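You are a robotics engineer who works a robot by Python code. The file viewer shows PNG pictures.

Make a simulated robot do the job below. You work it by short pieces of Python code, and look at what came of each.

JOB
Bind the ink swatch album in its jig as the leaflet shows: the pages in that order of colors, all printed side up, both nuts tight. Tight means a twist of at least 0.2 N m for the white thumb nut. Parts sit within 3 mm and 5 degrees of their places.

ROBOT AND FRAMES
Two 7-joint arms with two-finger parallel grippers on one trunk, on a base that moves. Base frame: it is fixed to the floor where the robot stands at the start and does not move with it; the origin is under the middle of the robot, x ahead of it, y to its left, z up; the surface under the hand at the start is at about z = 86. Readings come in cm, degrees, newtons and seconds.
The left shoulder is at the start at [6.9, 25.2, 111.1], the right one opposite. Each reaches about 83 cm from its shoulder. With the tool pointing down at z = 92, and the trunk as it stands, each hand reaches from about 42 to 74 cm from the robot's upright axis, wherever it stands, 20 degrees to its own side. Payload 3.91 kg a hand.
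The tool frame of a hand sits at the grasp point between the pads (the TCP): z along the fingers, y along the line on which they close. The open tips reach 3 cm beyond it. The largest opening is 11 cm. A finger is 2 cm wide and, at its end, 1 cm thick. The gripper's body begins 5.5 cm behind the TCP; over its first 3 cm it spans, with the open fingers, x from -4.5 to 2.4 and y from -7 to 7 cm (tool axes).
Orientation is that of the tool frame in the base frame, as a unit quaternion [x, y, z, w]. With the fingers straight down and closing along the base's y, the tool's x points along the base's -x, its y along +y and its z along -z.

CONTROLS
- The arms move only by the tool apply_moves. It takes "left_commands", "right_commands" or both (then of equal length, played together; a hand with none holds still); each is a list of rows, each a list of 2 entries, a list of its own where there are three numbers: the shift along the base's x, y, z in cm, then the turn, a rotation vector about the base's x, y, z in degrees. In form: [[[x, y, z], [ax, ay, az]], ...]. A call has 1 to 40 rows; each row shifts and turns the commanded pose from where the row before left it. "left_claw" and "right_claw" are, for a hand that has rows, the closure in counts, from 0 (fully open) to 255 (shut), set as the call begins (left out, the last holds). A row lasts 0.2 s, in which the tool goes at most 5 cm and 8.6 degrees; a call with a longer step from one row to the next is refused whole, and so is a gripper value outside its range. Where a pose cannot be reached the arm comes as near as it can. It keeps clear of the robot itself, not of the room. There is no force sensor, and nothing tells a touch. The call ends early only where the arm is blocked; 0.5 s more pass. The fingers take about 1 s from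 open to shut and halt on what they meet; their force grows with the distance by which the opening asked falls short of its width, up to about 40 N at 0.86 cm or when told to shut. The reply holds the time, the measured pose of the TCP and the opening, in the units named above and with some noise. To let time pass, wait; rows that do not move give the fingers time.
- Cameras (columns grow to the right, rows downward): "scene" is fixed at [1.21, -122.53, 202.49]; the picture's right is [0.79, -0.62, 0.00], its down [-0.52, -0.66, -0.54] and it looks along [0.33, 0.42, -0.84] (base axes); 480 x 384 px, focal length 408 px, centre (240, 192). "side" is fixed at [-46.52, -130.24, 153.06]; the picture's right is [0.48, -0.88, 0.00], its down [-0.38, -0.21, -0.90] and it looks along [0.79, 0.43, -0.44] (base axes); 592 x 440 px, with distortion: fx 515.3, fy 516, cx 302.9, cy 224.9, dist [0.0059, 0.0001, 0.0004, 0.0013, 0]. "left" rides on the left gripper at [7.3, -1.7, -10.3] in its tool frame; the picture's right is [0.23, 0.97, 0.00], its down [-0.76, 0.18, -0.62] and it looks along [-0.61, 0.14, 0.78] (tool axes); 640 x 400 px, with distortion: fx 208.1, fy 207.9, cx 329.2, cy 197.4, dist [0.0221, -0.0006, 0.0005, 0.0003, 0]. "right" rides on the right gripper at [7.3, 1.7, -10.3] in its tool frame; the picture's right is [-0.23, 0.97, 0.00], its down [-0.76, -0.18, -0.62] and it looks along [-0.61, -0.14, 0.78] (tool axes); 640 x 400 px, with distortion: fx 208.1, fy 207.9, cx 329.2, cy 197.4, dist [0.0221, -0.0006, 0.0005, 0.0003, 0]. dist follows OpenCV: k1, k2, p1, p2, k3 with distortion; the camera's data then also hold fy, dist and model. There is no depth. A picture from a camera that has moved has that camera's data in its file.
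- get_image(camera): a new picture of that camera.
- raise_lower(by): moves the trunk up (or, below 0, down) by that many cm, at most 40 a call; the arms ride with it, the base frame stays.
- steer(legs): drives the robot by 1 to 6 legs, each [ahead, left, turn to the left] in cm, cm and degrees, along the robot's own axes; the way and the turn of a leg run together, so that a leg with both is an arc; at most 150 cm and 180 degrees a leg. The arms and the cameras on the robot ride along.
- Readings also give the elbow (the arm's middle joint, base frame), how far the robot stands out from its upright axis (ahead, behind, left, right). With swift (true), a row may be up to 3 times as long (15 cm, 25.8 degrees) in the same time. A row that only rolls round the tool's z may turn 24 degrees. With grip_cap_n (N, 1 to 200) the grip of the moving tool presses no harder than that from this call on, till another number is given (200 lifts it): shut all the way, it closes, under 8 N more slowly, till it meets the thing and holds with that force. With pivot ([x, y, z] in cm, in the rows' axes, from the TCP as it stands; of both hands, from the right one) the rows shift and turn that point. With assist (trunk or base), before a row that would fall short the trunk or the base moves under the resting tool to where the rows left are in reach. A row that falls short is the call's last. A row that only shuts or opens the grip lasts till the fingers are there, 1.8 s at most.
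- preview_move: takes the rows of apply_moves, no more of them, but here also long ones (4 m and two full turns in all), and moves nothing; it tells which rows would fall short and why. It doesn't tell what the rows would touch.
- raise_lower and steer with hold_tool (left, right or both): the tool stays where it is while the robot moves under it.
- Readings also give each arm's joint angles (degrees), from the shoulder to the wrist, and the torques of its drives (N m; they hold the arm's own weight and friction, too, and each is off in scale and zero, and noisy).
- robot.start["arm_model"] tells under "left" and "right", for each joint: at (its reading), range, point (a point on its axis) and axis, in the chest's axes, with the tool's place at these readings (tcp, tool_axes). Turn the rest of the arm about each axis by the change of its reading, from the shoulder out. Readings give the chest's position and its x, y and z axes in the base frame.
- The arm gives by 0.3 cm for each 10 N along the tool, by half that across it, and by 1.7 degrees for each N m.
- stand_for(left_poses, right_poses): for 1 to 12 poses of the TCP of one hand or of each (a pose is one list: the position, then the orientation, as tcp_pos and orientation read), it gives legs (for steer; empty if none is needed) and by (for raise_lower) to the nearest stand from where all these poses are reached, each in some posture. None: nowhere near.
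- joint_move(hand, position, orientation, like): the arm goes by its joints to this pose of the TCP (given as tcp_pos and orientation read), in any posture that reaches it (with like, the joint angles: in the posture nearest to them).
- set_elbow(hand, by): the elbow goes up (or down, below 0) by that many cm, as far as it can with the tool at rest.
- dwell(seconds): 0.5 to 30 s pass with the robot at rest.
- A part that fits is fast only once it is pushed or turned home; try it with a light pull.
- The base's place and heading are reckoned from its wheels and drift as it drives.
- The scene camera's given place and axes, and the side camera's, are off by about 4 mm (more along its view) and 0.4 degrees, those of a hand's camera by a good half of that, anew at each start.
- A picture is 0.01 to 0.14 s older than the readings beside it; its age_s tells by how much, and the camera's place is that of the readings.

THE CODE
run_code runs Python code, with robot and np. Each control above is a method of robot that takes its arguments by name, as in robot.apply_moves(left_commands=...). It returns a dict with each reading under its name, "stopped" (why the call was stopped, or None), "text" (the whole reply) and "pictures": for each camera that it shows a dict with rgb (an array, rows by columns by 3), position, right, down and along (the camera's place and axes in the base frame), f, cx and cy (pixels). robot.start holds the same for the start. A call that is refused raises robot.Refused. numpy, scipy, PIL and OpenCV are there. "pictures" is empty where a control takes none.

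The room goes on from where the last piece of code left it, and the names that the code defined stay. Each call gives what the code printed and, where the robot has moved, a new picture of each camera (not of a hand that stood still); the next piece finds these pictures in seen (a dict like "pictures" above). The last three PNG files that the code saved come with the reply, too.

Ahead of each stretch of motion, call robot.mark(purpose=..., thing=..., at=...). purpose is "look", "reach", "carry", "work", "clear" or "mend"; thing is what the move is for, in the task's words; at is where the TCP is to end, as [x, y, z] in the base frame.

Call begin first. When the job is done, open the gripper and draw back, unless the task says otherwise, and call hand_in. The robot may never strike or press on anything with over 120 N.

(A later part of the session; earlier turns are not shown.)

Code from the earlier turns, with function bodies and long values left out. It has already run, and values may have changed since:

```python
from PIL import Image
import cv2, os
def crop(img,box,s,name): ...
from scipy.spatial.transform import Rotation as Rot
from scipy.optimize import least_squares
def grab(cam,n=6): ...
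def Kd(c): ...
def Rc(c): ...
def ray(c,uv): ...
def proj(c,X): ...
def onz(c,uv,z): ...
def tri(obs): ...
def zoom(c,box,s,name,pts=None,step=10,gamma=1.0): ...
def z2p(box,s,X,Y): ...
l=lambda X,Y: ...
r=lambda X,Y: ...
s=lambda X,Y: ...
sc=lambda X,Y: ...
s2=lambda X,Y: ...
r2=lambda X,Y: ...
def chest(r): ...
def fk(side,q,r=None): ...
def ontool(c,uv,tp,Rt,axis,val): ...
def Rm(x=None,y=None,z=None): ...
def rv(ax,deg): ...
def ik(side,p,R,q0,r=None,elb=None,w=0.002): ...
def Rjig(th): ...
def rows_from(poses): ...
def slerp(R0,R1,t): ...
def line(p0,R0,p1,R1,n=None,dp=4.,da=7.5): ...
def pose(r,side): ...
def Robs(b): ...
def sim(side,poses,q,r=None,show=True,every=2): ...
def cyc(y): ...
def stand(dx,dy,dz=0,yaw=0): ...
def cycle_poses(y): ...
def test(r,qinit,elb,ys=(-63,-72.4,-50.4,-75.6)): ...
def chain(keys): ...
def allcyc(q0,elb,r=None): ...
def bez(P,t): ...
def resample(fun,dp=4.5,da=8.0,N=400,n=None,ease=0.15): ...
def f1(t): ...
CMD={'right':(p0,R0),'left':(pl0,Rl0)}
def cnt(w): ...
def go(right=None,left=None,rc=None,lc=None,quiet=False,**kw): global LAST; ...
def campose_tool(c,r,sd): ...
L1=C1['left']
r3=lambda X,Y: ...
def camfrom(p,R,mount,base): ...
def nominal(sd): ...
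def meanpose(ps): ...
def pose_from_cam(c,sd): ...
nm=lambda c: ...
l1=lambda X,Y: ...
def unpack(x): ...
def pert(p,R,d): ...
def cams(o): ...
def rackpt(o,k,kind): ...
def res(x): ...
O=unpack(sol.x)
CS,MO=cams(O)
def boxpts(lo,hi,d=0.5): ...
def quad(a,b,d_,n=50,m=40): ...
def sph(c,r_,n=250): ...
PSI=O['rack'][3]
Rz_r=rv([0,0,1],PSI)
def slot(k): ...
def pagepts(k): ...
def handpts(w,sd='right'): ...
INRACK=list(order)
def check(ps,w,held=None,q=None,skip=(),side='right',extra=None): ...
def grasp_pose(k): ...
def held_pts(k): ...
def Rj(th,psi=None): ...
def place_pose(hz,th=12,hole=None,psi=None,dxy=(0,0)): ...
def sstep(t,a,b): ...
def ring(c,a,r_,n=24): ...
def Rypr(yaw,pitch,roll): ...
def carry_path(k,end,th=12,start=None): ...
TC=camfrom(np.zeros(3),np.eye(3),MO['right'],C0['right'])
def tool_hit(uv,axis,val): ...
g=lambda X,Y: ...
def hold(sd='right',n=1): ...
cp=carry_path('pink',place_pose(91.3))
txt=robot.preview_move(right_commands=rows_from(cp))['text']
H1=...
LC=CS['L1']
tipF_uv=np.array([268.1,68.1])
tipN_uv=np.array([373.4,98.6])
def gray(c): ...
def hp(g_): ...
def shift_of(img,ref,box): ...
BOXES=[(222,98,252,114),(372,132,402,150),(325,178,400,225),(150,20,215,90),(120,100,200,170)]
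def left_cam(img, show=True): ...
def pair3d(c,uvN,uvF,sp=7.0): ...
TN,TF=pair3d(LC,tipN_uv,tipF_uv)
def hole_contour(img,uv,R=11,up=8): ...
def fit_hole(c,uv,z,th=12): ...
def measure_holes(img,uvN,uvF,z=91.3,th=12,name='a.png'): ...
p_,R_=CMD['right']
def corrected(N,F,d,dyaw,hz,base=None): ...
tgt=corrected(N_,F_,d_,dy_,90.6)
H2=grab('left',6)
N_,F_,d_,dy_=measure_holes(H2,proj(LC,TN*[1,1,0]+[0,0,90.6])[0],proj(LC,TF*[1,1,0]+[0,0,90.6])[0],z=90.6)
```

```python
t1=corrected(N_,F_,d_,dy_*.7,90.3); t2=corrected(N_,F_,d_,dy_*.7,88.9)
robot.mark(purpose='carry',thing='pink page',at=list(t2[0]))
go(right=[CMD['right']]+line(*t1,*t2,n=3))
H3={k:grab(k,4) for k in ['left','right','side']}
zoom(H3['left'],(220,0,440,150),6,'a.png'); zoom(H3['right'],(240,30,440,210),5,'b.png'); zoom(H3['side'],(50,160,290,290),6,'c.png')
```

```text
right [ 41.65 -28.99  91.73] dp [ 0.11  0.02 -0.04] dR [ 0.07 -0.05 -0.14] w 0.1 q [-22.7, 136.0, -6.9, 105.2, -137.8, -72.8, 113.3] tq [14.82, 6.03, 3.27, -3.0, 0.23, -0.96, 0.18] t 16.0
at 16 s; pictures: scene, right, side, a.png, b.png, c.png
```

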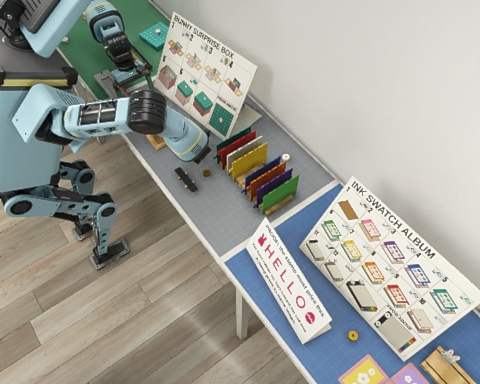

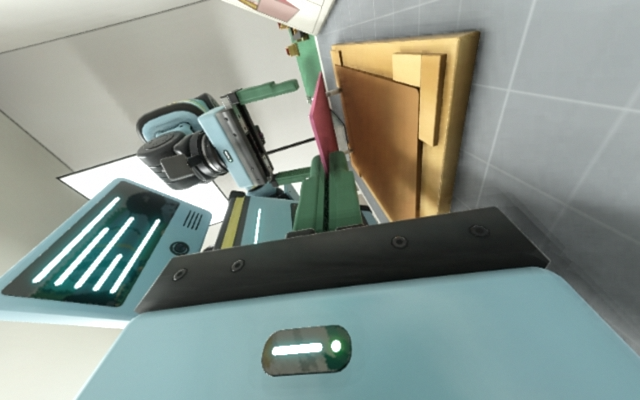

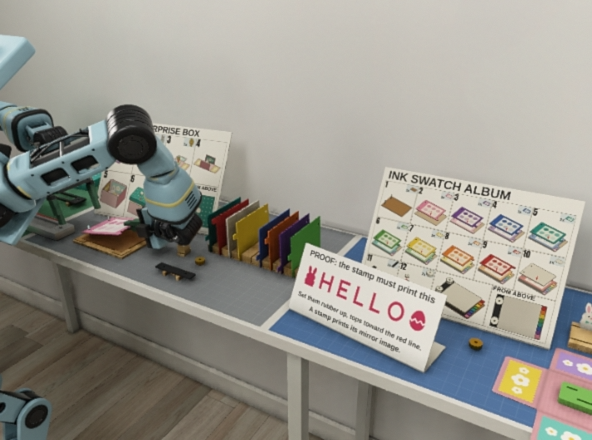

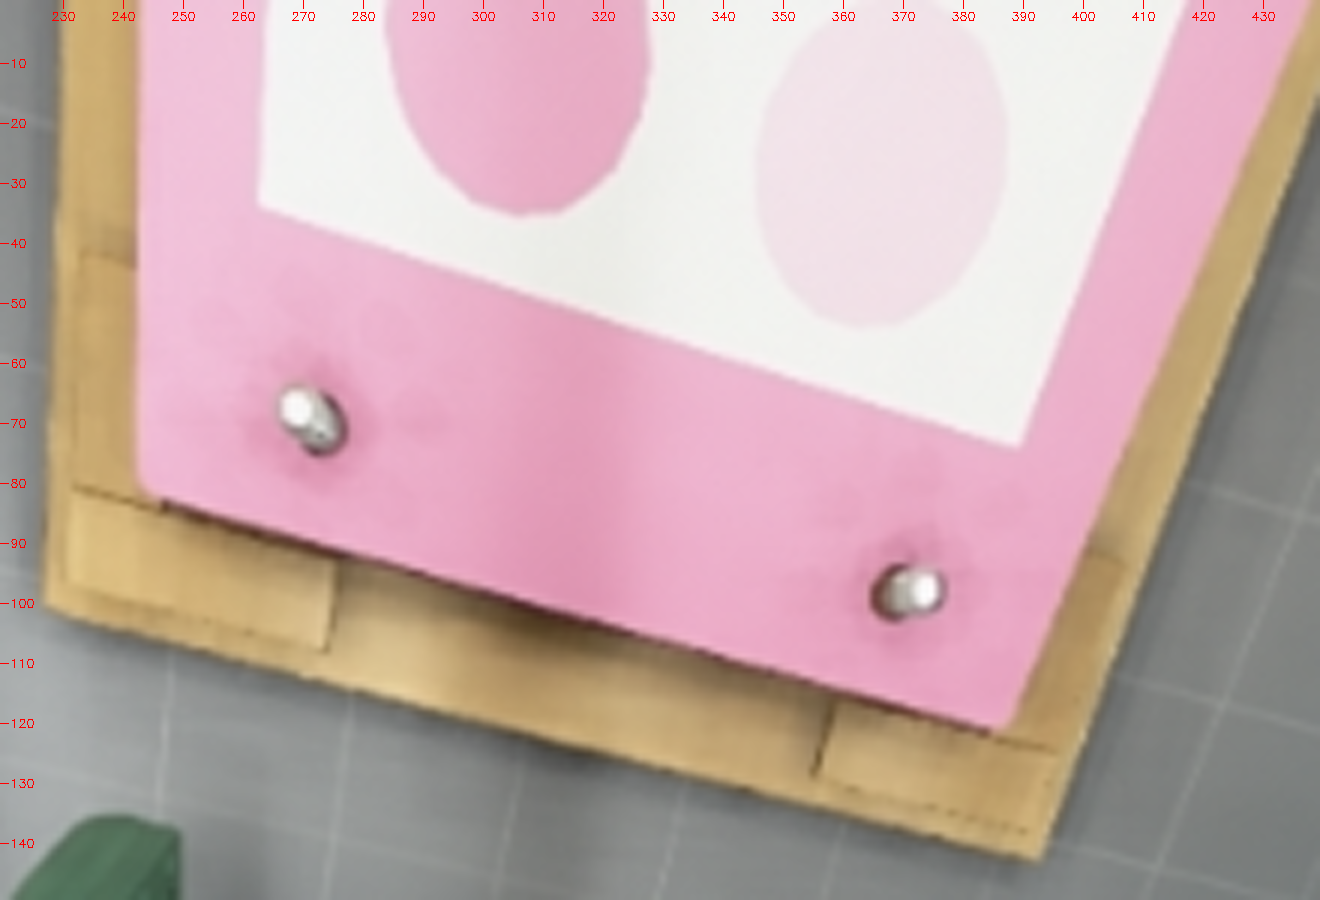

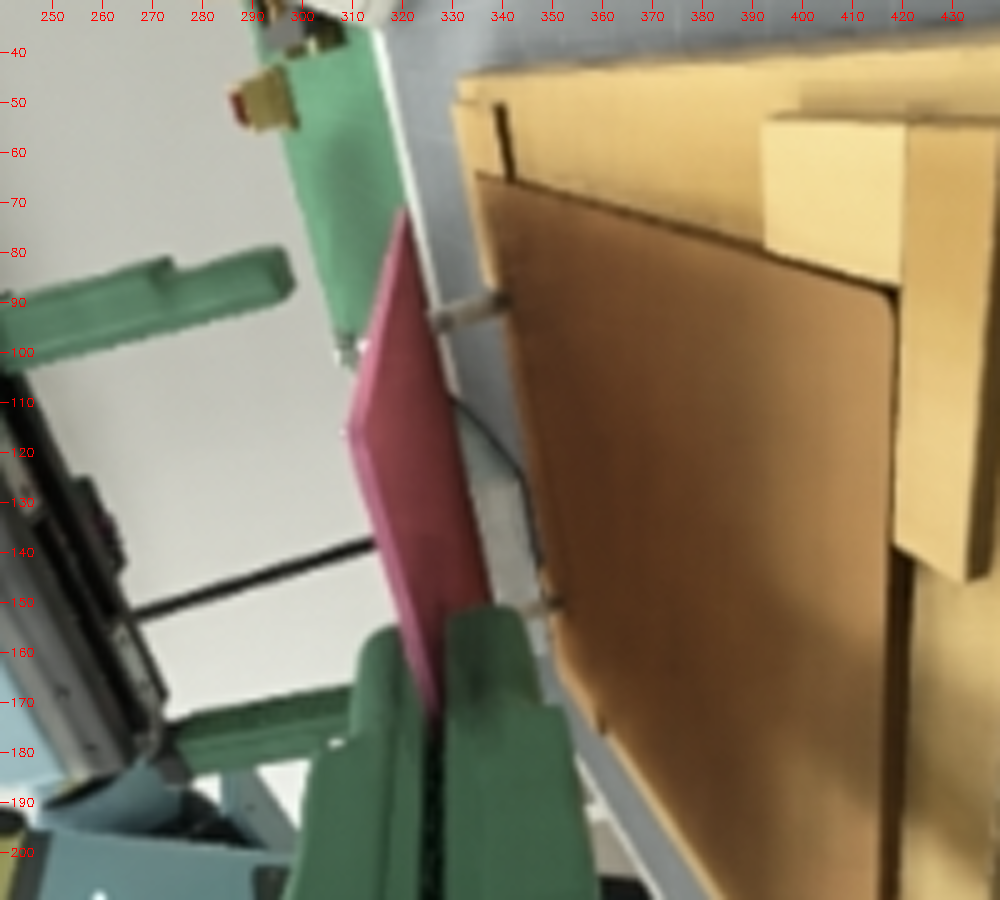

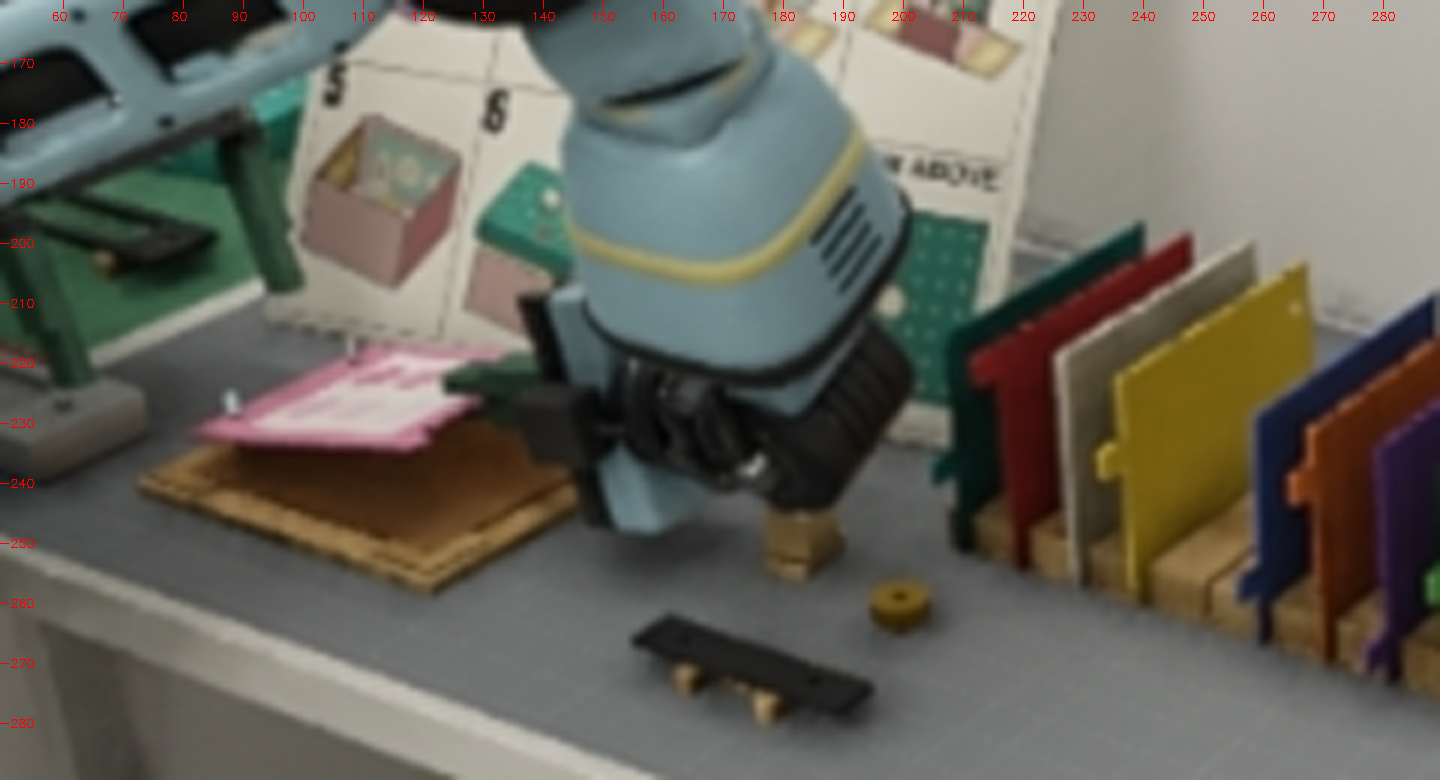

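```python
HOLE=np.array([-0.97,0,13.58]); MID=(TN+TF)/2; PSJ=-1.1
print('cmd now vs model',CMD['right'][0],place_pose(88.9)[0],np.degrees(Rot.from_matrix(CMD['right'][1]@Rj(12).T).as_rotvec()))
def back_path(start,dist=3.8):
    p,R=start; e=p+rv([0,0,1],PSJ)@np.array([-1.3,-dist,0.25]); Re=rv([0,0,1],-9)@R
    return [start]+resample(lambda t:(p+(e-p)*t,slerp(R,Re,t)),dp=1.6,da=5,ease=.25)
def return_path(start,k,th=12):
    p,R=start; pe,Re=grasp_pose(k); bk=Rz_r@np.array([-1,0,0.]); a=pe+bk*5.6
    y0=90+PSJ-9; dE=R@Rypr(y0,th,90).T
    def f(t):
        if t<.85:
            u=t/.85
            Ru=Rypr(y0+(PSI-y0)*(1-(1-min(1,u/.93))**1.6),th*(1-sstep(u,.3,.9)),90*(1-sstep(u,.02,.8)))
            return bez([p,p+[-4,-3,7],[36,(p[1]+pe[1]*3)/4,102],a+bk*3,a],u),slerp(dE,np.eye(3),u)@Ru
        return a+(pe-a)*(t-.85)/.15,Re
    return resample(f,dp=3.6,ease=.15)
bp=back_path(CMD['right']); qs=check(bp,4.4)
rp=return_path(bp[-1],'purple'); qs=check(rp,1.8,q=qs[-1],skip=['purple'])
print(np.array([p for p,R in rp]).round(1)[::2].tolist())
print(robot.preview_move(right_commands=rows_from(bp+rp[1:]))['text'])
```

```text
cmd now vs model [ 41.536 -29.01   91.769] [ 41.513 -29.039  91.723] [0.    0.    0.022]
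n 5 close: {('hand', 'E'): (0.2, 3), ('hand', 'jig'): (0.7, 0), ('hand', 'table'): (1.3, 2), ('hand', 'teal'): (1.1, 1), ('hand', 'red'): (2.0, 1), ('hand', 'bar'): (1.3, 5), ('hand', 'rackbase'): (2.3, 5)}
  q end [ -16.  131.  -15.  108. -136.  -71.  112.] margin [ 43.  11. 132.  36.  26.  42.  59.] step 3.0 ikerr 0.00
n 21 close: {('hand', 'E'): (0.7, 0), ('hand', 'bar'): (1.3, 0), ('hand', 'jig'): (2.2, 0), ('hand', 'table'): (1.5, 0), ('hand', 'rackbase'): (2.3, 0), ('hand', 'teal'): (0.9, 2), ('hand', 'red'): (2.5, 4), ('hand', 'orange'): (0.6, 21), ('hand', 'green'): (0.5, 20)}
  q end [  33.   98.  -54.   76. -101.  -51.   26.] margin [50. 16. 77. 24. 28. 44. 60.] step 8.0 ikerr 0.00
[[40.2, -32.8, 92.0], [39.6, -33.4, 93.0], [38.3, -36.9, 95.4], [37.5, -41.9, 97.0], [37.1, -47.2, 97.8], [36.9, -52.3, 98.1], [36.9, -57.3, 97.8], [37.2, -62.3, 97.1], [37.8, -67.7, 95.5], [41.0, -72.6, 93.0], [45.4, -72.7, 93.0]]
every row is in reach
at 16 s; pictures: scene, side
```

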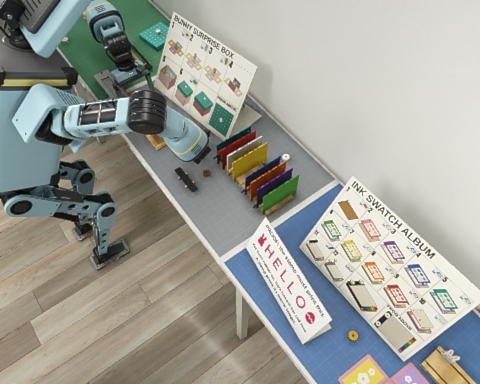

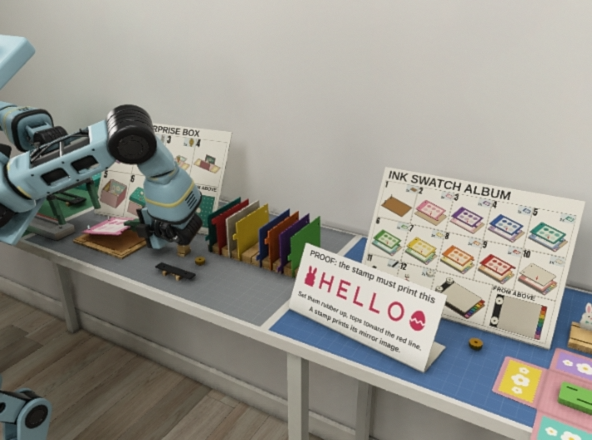

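```python
BY,BP=8,11
def back_path(start,w=4.4,dist=3.9):
    p,R=start; piv=np.array([0,w/2+.5,2.8]); c=p+R@piv
    e=c+rv([0,0,1],PSJ)@np.array([-0.6,-dist,0.15]); Re=rv([0,0,1],-BY)@rv(Rj(12)[:,0],-BP)@R
    def f(t):
        Rt=slerp(R,Re,1-(1-t)**1.5); return c+(e-c)*t-Rt@piv,Rt
    return [start]+resample(f,dp=1.8,da=6,ease=.25)
def return_path(start,k,th=12+BP):
    p,R=start; pe,Re=grasp_pose(k); bk=Rz_r@np.array([-1,0,0.]); a=pe+bk*5.4
    y0=90+PSJ-BY; dE=R@Rypr(y0,th,90).T
    def f(u):
        Ru=Rypr(y0+(PSI-y0)*(1-(1-min(1,u/.9))**1.5),th*(1-sstep(u,.05,.8)),90*(1-sstep(u,.0,.75)))
        return bez([p,p+[-3,-5,6],[37,pe[1]+2,101],a+bk*4.5,a+bk*2,a],u),slerp(dE,np.eye(3),u)@Ru
    ps=resample(f,dp=4.2,ease=.001)
    ps=[ps[0],(ps[0][0]*.6+ps[1][0]*.4,slerp(ps[0][1],ps[1][1],.4))]+ps[1:]
    return ps+[(pe+bk*d,Re) for d in(3.2,1.6,.5,0)]
bp=back_path(CMD['right']); qs=check(bp,4.4)
rp=return_path(bp[-1],'purple'); qs=check(rp,1.8,q=qs[-1],skip=['purple'])
print(np.array([p for p,R in bp]).round(1).tolist());print(np.array([p for p,R in rp]).round(1).tolist())
print(robot.preview_move(right_commands=rows_from(bp+rp[1:]))['text'])
```

```text
n 5 close: {('hand', 'E'): (0.8, 2), ('hand', 'jig'): (0.7, 0), ('hand', 'table'): (1.3, 1), ('hand', 'teal'): (1.1, 1), ('hand', 'red'): (2.0, 1)}
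  q end [ -11.  138.  -18.  112. -136.  -64.  114.] margin [ 43.   9. 129.  32.  26.  42.  58.] step 4.0 ikerr 0.00
n 20 close: {('hand', 'E'): (1.3, 0), ('hand', 'jig'): (2.1, 0), ('hand', 'teal'): (0.5, 2), ('hand', 'red'): (0.7, 3), ('hand', 'table'): (1.8, 18), ('hand', 'orange'): (0.6, 20), ('hand', 'green'): (0.5, 19)}
  q end [  38.   98.  -58.   76. -102.  -50.   26.] margin [55.  9. 76. 28. 28. 42. 58.] step 9.0 ikerr 0.00
[[41.5, -29.0, 91.8], [41.5, -29.0, 91.8], [41.4, -29.4, 91.9], [41.1, -30.3, 92.0], [40.8, -31.5, 92.2], [40.7, -32.2, 92.3]]
[[40.7, -32.2, 92.3], [40.3, -33.2, 93.0], [39.8, -34.8, 94.0], [39.1, -38.7, 95.4], [38.6, -42.7, 96.3], [38.2, -46.8, 96.9], [37.9, -50.6, 97.2], [37.7, -54.0, 97.3], [37.5, -57.1, 97.2], [37.4, -59.9, 97.0], [37.3, -62.4, 96.8], [37.3, -64.7, 96.4], [37.3, -66.7, 95.9], [37.4, -68.6, 95.4], [37.7, -70.2, 94.7], [38.2, -71.7, 93.8], [40.6, -72.6, 93.0], [42.8, -72.6, 93.0], [44.4, -72.6, 93.0], [45.5, -72.7, 93.0], [46.0, -72.7, 93.0]]
every row is in reach
at 16 s; pictures: scene, side
```

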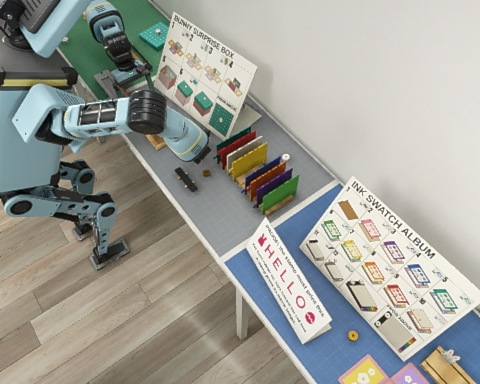

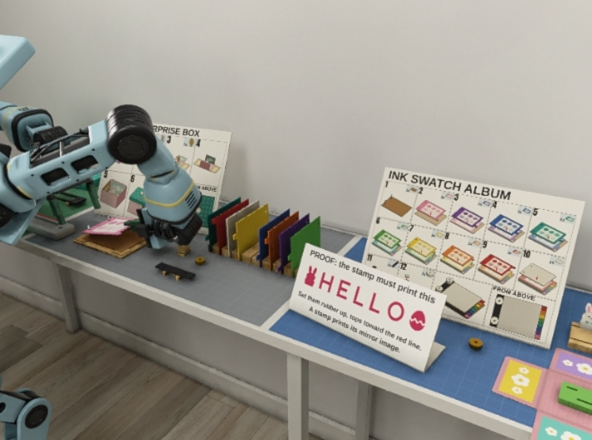

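```python
def return_path(start,k,th=12+BP):
    p,R=start; pe,Re=grasp_pose(k); bk=Rz_r@np.array([-1,0,0.]); a=pe+bk*5.4
    y0=90+PSJ-BY; dE=R@Rypr(y0,th,90).T
    def f(u):
        Ru=Rypr(y0+(PSI-y0)*(1-(1-min(1,u/.8))**1.5),th*(1-sstep(u,.05,.7)),90*(1-sstep(u,.0,.68)))
        return bez([p,p+[-5,-2,8],[36,pe[1]+1,100],a+bk*5.5,a+bk*2.5,a],u),slerp(dE,np.eye(3),u)@Ru
    ps=resample(f,dp=3.8,ease=.001)
    ps=[ps[0],(ps[0][0]*.6+ps[1][0]*.4,slerp(ps[0][1],ps[1][1],.4))]+ps[1:]
    return ps+[(pe+bk*d,Re) for d in(3.2,1.6,.5,0)]
rp=return_path(bp[-1],'purple'); qs=check(rp,1.8,q=[-11,138,-18,112,-136,-64,114],skip=['purple'])
print(np.array([p for p,R in rp]).round(1).tolist())
robot.mark(purpose='clear',thing='pink page',at=list(bp[-1][0]))
go(right=bp,rc=cnt(4.4))
H4={k:grab(k,4) for k in ['left','right','side']}
zoom(H4['left'],(200,0,460,150),5,'a.png'); zoom(H4['side'],(50,160,290,290),6,'c.png')
```

```text
n 21 close: {('hand', 'E'): (1.3, 0), ('hand', 'jig'): (2.1, 0), ('hand', 'teal'): (1.4, 2), ('hand', 'red'): (2.2, 3), ('hand', 'table'): (1.8, 19), ('hand', 'orange'): (0.6, 21), ('hand', 'green'): (0.5, 20)}
  q end [  43.   97.  -61.   76. -103.  -49.   27.] margin [55.  9. 72. 24. 28. 44. 58.] step 9.0 ikerr 0.00
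[[40.7, -32.2, 92.3], [40.2, -32.8, 93.0], [39.5, -33.7, 94.2], [38.5, -36.6, 95.7], [37.8, -40.1, 96.6], [37.3, -43.6, 97.2], [37.0, -47.0, 97.5], [36.7, -50.2, 97.6], [36.5, -53.2, 97.6], [36.4, -56.0, 97.5], [36.3, -58.6, 97.3], [36.2, -61.0, 97.0], [36.2, -63.2, 96.7], [36.3, -65.4, 96.2], [36.4, -67.4, 95.7], [36.7, -69.4, 95.0], [37.5, -71.6, 93.9], [40.6, -72.6, 93.0], [42.8, -72.6, 93.0], [44.4, -72.6, 93.0], [45.5, -72.7, 93.0], [46.0, -72.7, 93.0]]
right [ 40.7  -32.19  92.22] dp [ 0.04  0.03 -0.06] dR [ 0.18  0.24 -0.25] w 4.35 q [-9.9, 134.4, -16.9, 111.6, -139.5, -61.3, 116.8] tq [13.16, 8.86, 2.93, -2.62, 0.22, -0.84, 0.22] t 17.9
at 18 s; pictures: scene, right, side, a.png, c.png
```

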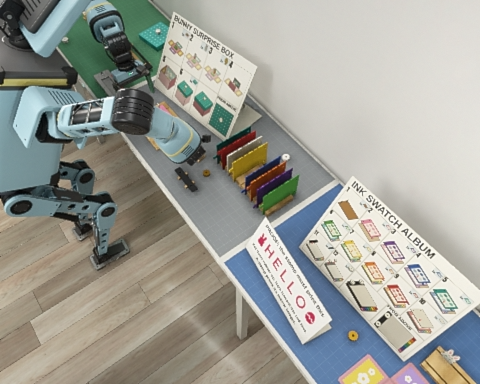

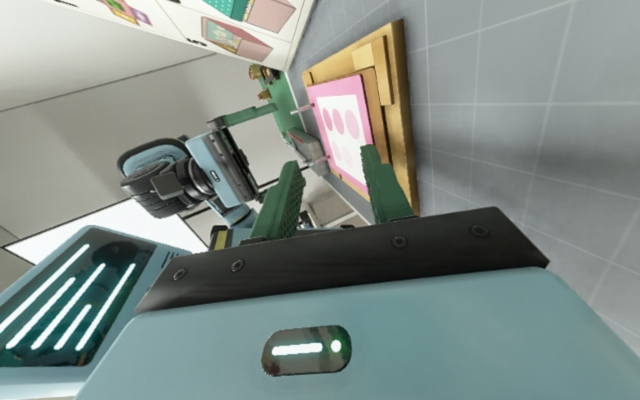

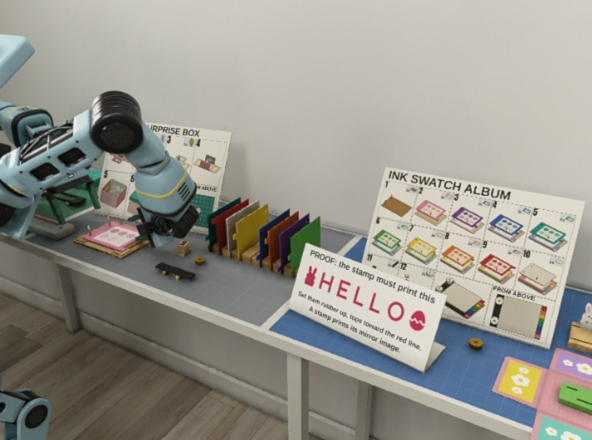

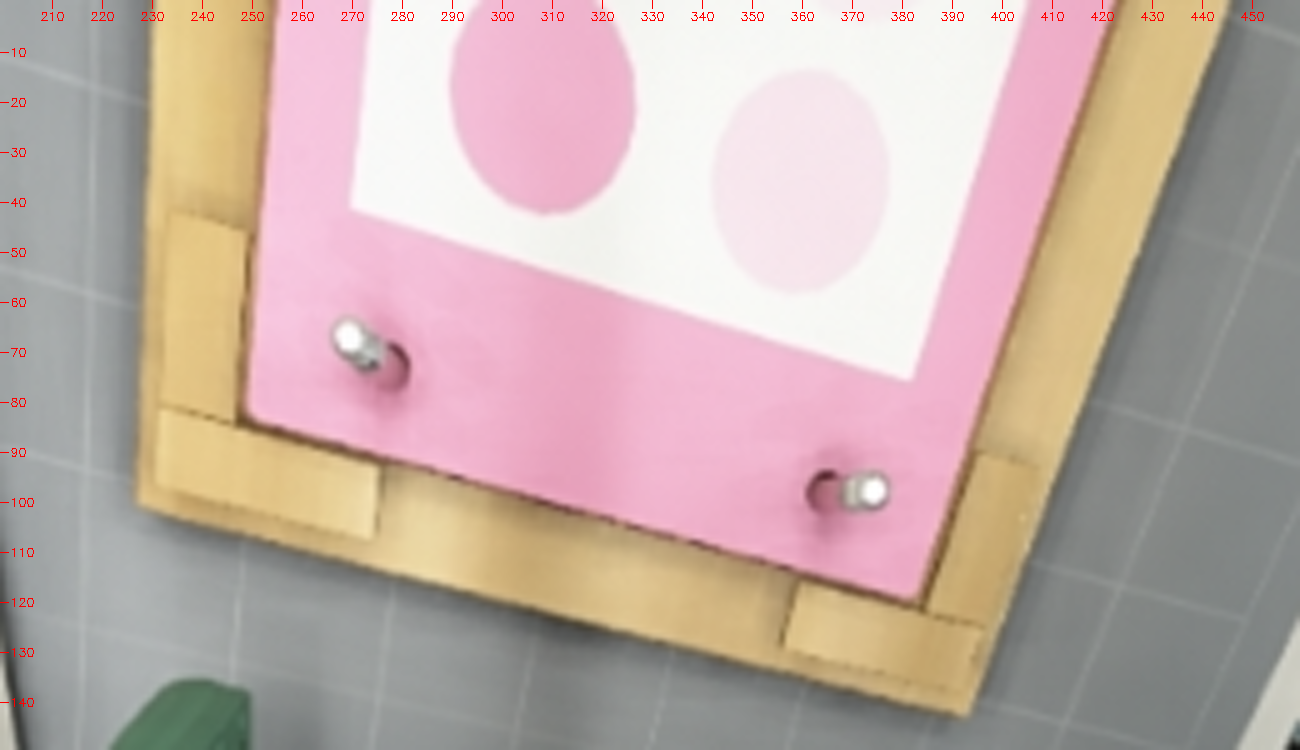

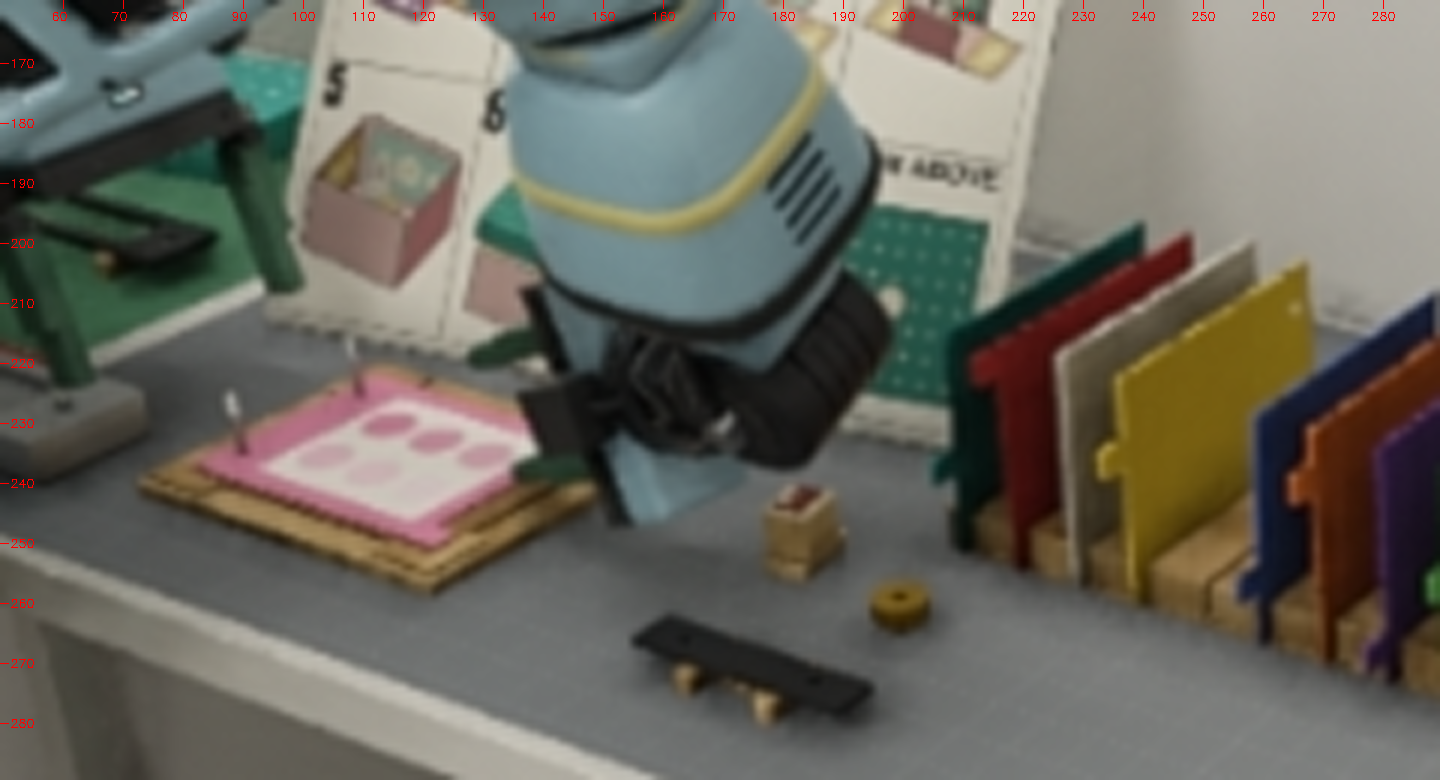

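```python
def reach(k):
    rp=return_path(CMD['right'],k); check(rp,1.8,skip=[k])
    txt=robot.preview_move(right_commands=rows_from(rp))['text']
    if txt!='every row is in reach': print(txt); return
    robot.mark(purpose='reach',thing=k+' page' if k!='cover' else 'front cover',at=list(rp[-1][0]))
    go(right=rp,rc=cnt(1.8)); look_rack(k)
def look_rack(k):
    G=grab('right',4); p,R=CMD['right']
    P_=[]
    for kk in INRACK:
        for kd in('near','far','bot'): P_.append(proj(TC,(rackpt(O,kk,kd)-p)@R)[0])
    zoom(G,(200,20,480,240),4,'a.png',pts=P_)
reach('purple')
```

```text
n 21 close: {('hand', 'E'): (1.3, 0), ('hand', 'jig'): (2.1, 0), ('hand', 'teal'): (1.4, 2), ('hand', 'red'): (2.2, 3), ('hand', 'table'): (1.8, 19), ('hand', 'orange'): (0.6, 21), ('hand', 'green'): (0.5, 20)}
  q end [  48.   97.  -66.   76. -104.  -49.   27.] margin [56. 12. 68. 24. 24. 46. 55.] step 10.0 ikerr 0.00
right [ 45.91 -72.68  92.86] dp [-0.09 -0.02 -0.14] dR [-0.08  0.32 -0.06] w 1.83 q [49.7, 96.6, -67.3, 75.2, -105.6, -48.5, 27.4] tq [7.01, 18.33, 6.6, -3.65, 0.11, -0.85, 0.15] t 22.6
at 23 s; pictures: scene, right, side, a.png
```

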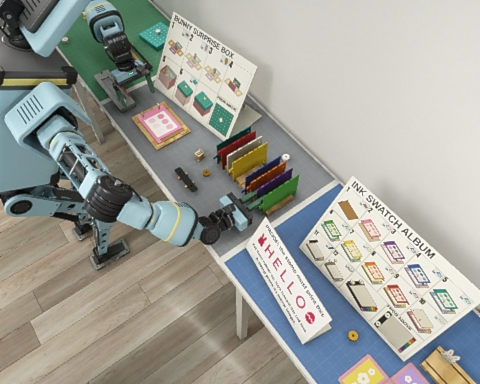

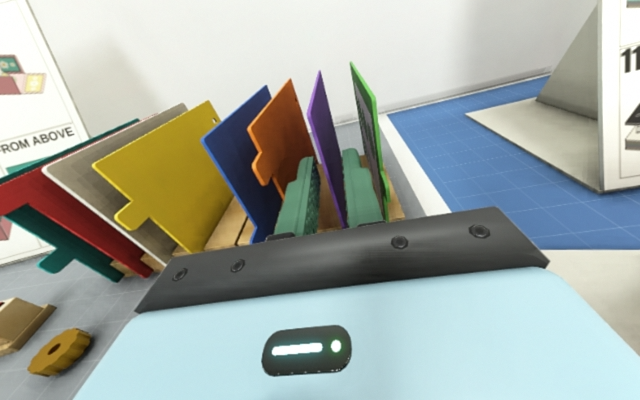

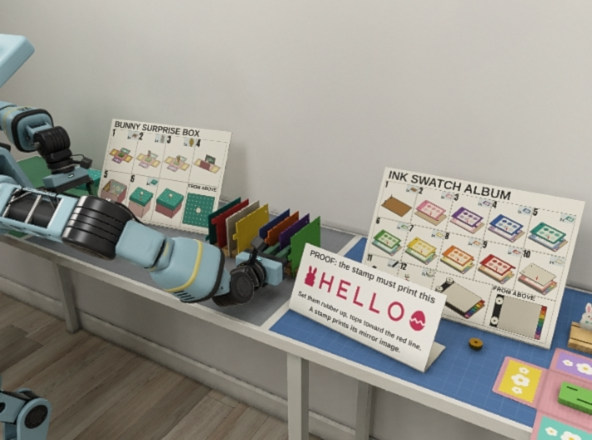

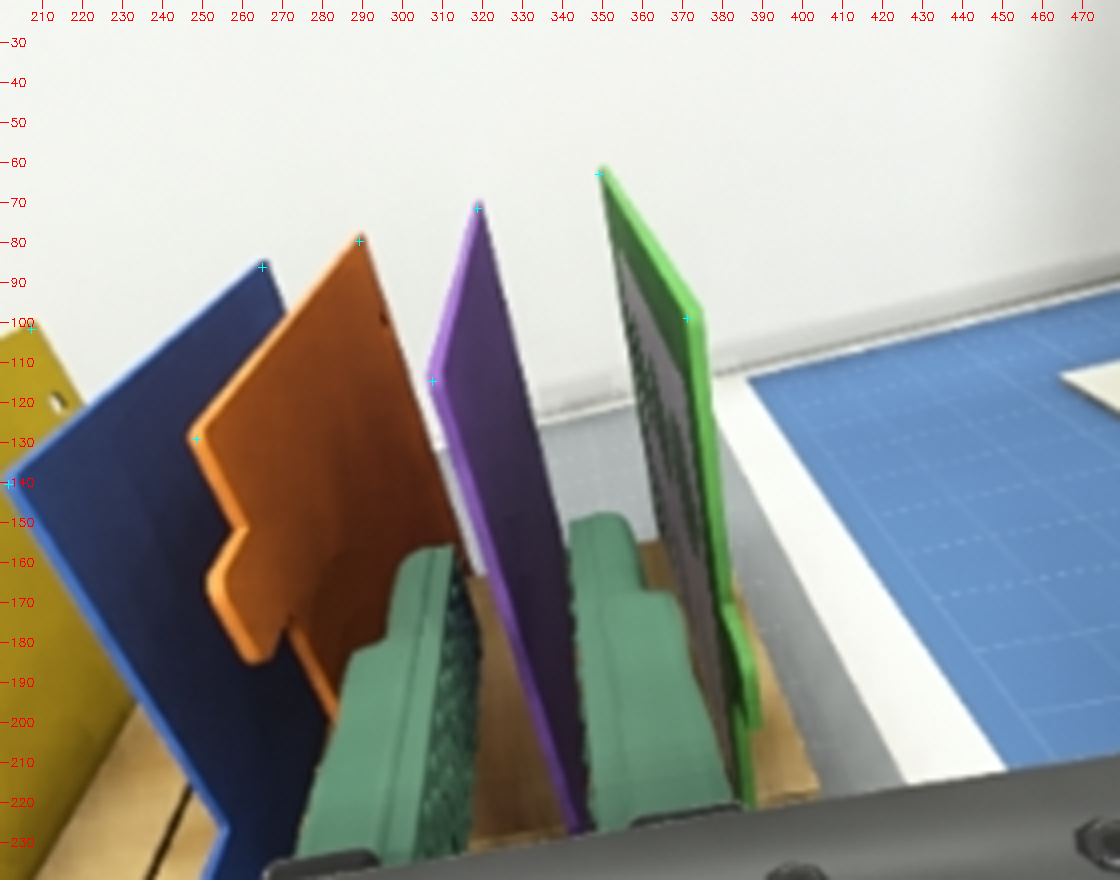

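```python
def name_of(k): return k+' page' if k!='cover' else 'front cover'
def find_holes(img,z):
    g_=gray(img); out=[]
    for T in (TN,TF):
        u=proj(LC,T*[1,1,0]+[0,0,z])[0]; x0,y0=int(u[0])-14,int(u[1])-14
        p=img['rgb'][y0:y0+29,x0:x0+29].astype(float)
        bg=np.median(np.vstack([p[0],p[-1],p[:,0],p[:,-1]]),0); d=np.linalg.norm(p-bg,axis=2)
        m=(d>max(18,.35*np.percentile(d,95))).astype(np.uint8); m=cv2.morphologyEx(m,cv2.MORPH_CLOSE,np.ones((3,3),np.uint8))
        ys,xs=np.nonzero(m); out.append(np.array([x0+(xs.min()+xs.max())/2,y0+(ys.min()+ys.max())/2]))
    return out
def measure(z):
    global N_,F_,d_,dy_,HI
    HI=grab('left',6); a,b=find_holes(HI,z)
    N_,F_,d_,dy_=measure_holes(HI,a,b,z=z)
    p_,R_=CMD['right']; print('hole mid in tool',R_.T@((N_+F_)/2-p_))
def take(k,hz=90.9,hole=None):
    end=place_pose(hz,hole=hole); cp=carry_path(k,end,start=CMD['right'])
    check(cp,.2,held_pts(k),skip=[k,'table','rackbase'])
    txt=robot.preview_move(right_commands=rows_from(cp))['text']
    if txt!='every row is in reach': print(txt); return
    robot.mark(purpose='reach',thing=name_of(k),at=list(CMD['right'][0]))
    r=go(right=hold(),rc=255)
    if not 0.04<r['right_gripper_width']<0.4: print('odd width'); return
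    INRACK.remove(k)
    robot.mark(purpose='carry',thing=name_of(k),at=list(end[0]))
    go(right=cp); measure(hz)
take('purple')
```

```text
n 24 close: {('hand', 'orange'): (1.3, 2), ('hand', 'green'): (1.3, 1), ('hand', 'red'): (1.9, 23), ('hand', 'teal'): (0.8, 20), ('held', 'posts'): (0.3, 24), ('hand', 'E'): (2.1, 24)}
  q end [ -18.  129.   -3.  106. -145.  -69.  122.] margin [48. 18. 79. 36. 17. 39. 46.] step 10.0 ikerr 0.00
right [ 46.03 -72.74  92.93] dp [ 0.03 -0.08 -0.07] dR [-0.24  0.33  0.1 ] w 0.09 q [49.7, 96.6, -67.3, 75.1, -105.6, -48.4, 27.3] tq [6.86, 17.25, 6.66, -2.91, 0.01, -1.09, 0.21] t 23.5
right [ 41.39 -29.08  93.54] dp [-0.12 -0.04 -0.18] dR [ 0.23 -0.25  0.31] w 0.1 q [-18.0, 129.1, -3.2, 106.6, -145.6, -68.4, 121.3] tq [14.17, 7.34, 4.35, -2.11, 0.35, -0.85, 0.22] t 28.8
left shifts [([1.02, 0.23], 0.98), ([0.37, -0.05], 0.98), ([0.45, -0.36], 0.98), ([1.2, 0.45], 0.99), ([0.98, -0.17], 0.98)] d [ 0.071  0.013  0.065 -0.026  0.053 -0.003]
holes [ 37.385 -15.623  90.832] [ 44.384 -15.767  90.832] dia [0.62 0.61] [0.602 0.603]
needed shift [-0.086 -0.045 -0.493] yaw 0.06
hole mid in tool [-0.885  0.057 13.639]
at 29 s; pictures: scene, right, side, a.png
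```

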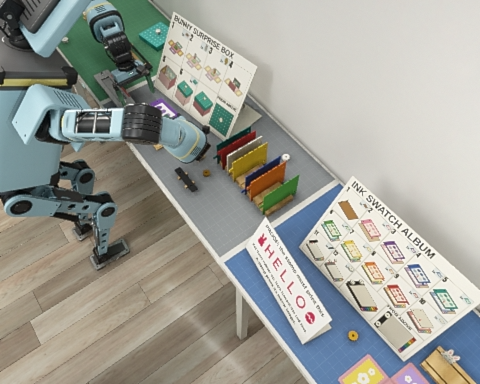

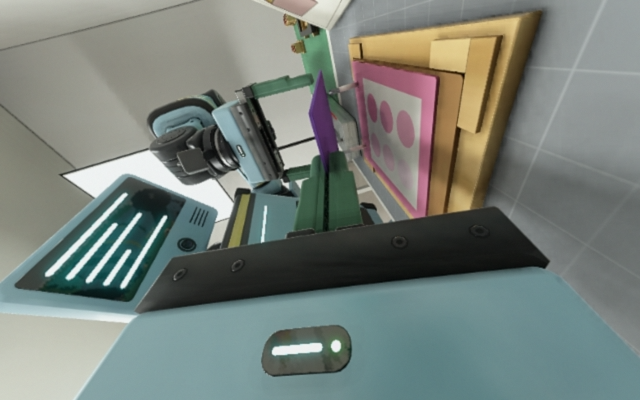

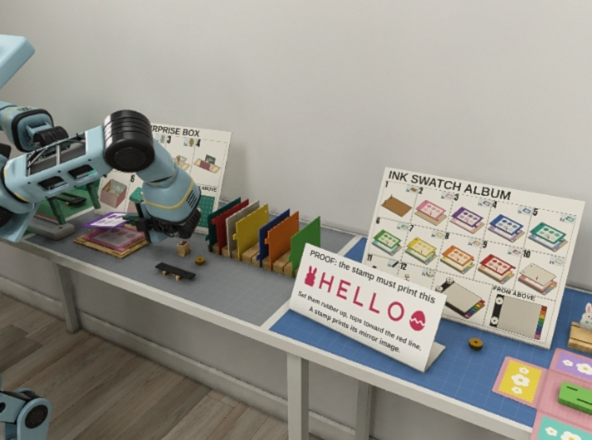

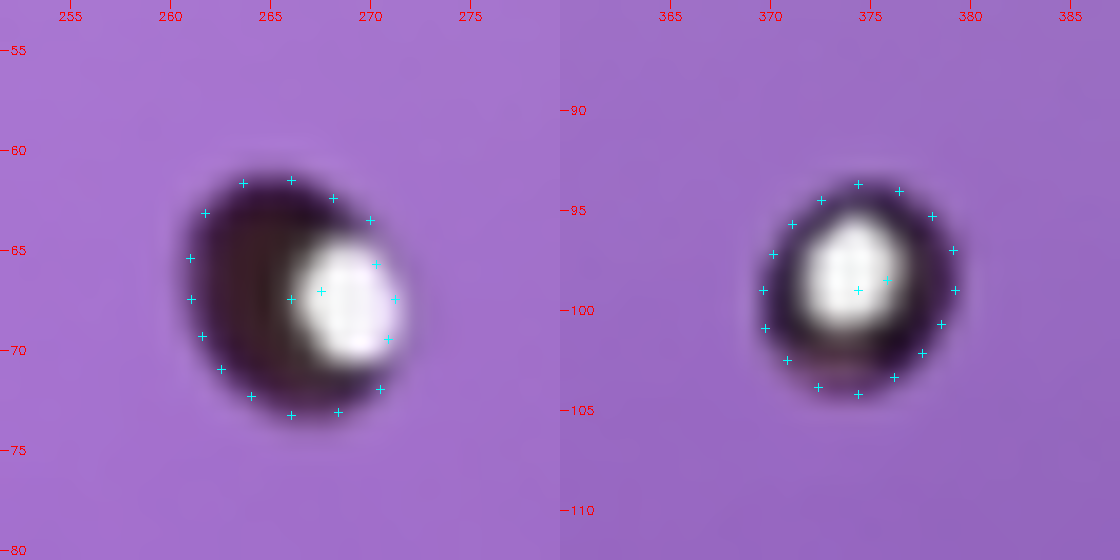

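```python
def thread(k,hz=88.9):
    t0=corrected(N_,F_,d_,dy_*.6,90.62); t1=corrected(N_,F_,d_,dy_*.6,90.3); t2=corrected(N_,F_,d_,dy_*.6,hz)
    robot.mark(purpose='carry',thing=name_of(k),at=list(t2[0]))
    go(right=[CMD['right'],t0]+line(*t1,*t2,n=3))
    a=zoom(grab('left',4),(220,20,440,150),4,None); b=zoom(grab('right',4),(270,50,400,180),4,None)
    Image.fromarray(np.hstack([a,b])).save('a.png')
thread('purple')
```

```text
right [ 41.32 -29.09  91.75] dp [-0.12 -0.01 -0.04] dR [ 0.23 -0.26  0.12] w 0.1 q [-22.2, 128.7, -1.4, 105.1, -145.4, -68.3, 119.4] tq [13.65, 6.45, 4.64, -2.5, 0.3, -0.84, 0.17] t 30.1
at 30 s; pictures: scene, right, side, a.png
```

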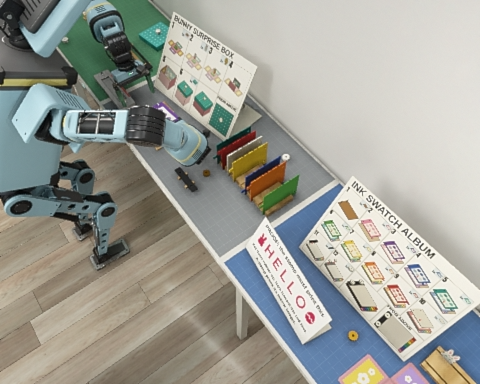

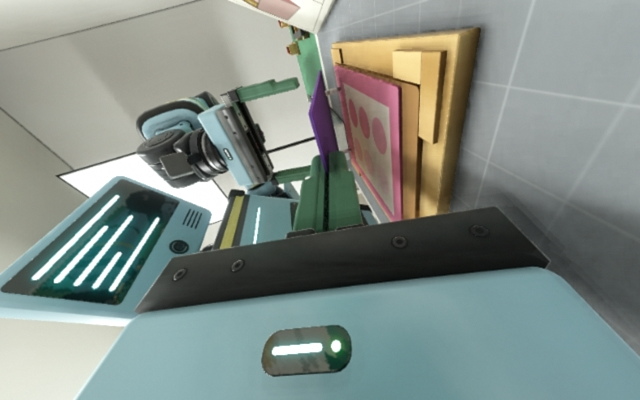

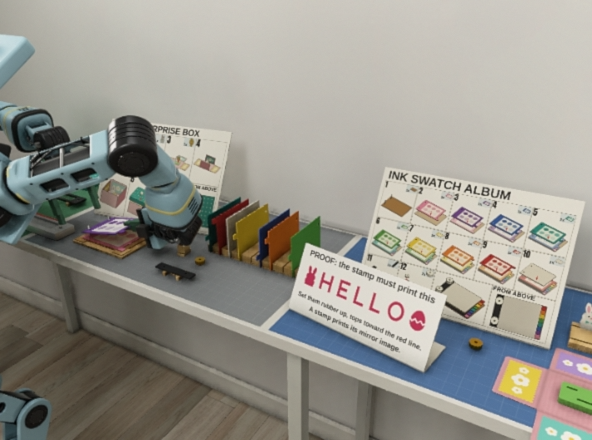

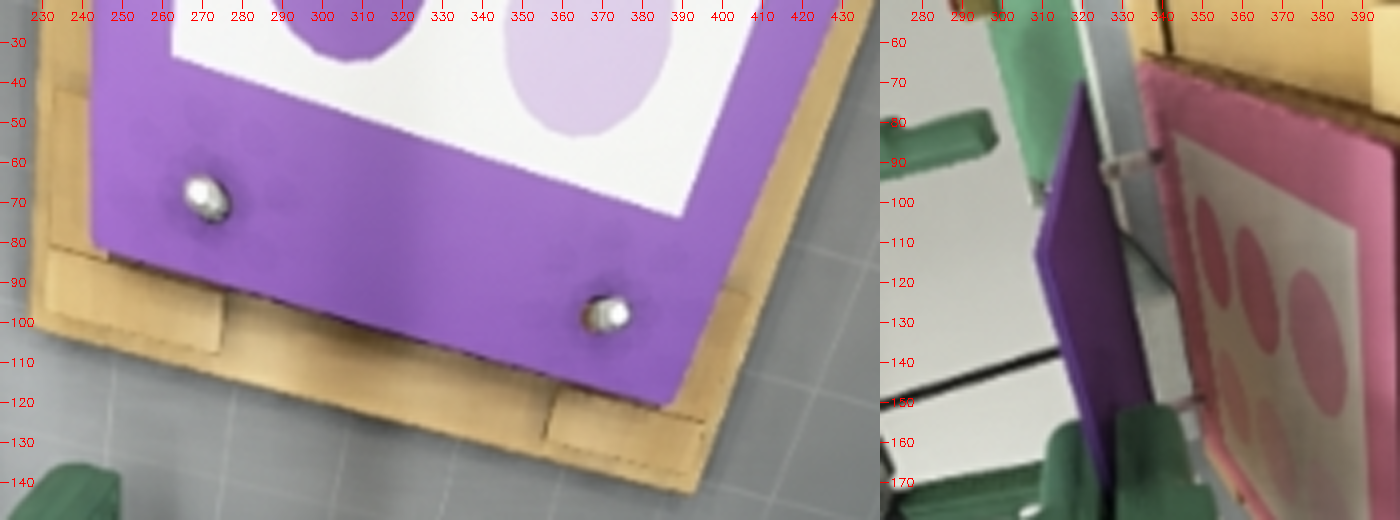

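```python
SEQ=['pink','purple','blue','teal','green','yellow','orange','red','cover']
def stack(k): return 87.2+0.2*SEQ.index(k)
def hz_of(k): return max(88.9,stack(k)+0.7)
def release(k,dist=3.9):
    w=min(4.4,(hz_of(k)+1.27-stack(k)-.6)/.489)
    bp=back_path(CMD['right'],w=w,dist=dist); check(bp,w)
    robot.mark(purpose='clear',thing=name_of(k),at=list(bp[-1][0]))
    go(right=bp,rc=cnt(w))
    a=zoom(grab('left',4),(220,0,440,150),4,None); b=zoom(grab('right',4),(290,50,420,200),4,None)
    Image.fromarray(np.hstack([a,b])).save('a.png')
release('purple')
```

```text
n 5 close: {('hand', 'E'): (0.7, 2), ('hand', 'jig'): (0.8, 2), ('hand', 'table'): (1.3, 0), ('hand', 'teal'): (1.1, 0), ('hand', 'red'): (2.0, 1)}
  q end [  -8.  131.  -15.  112. -144.  -59.  121.] margin [ 44.  16. 132.  32.  19.  47.  51.] step 5.0 ikerr 0.00
right [ 40.5  -32.36  92.15] dp [-0.06 -0.06 -0.15] dR [-0.07 -0.06  0.23] w 4.36 q [-8.1, 130.4, -15.2, 111.5, -144.7, -58.7, 120.9] tq [12.31, 9.9, 3.99, -2.43, 0.15, -0.83, 0.23] t 31.9
at 32 s; pictures: scene, right, side, a.png
```

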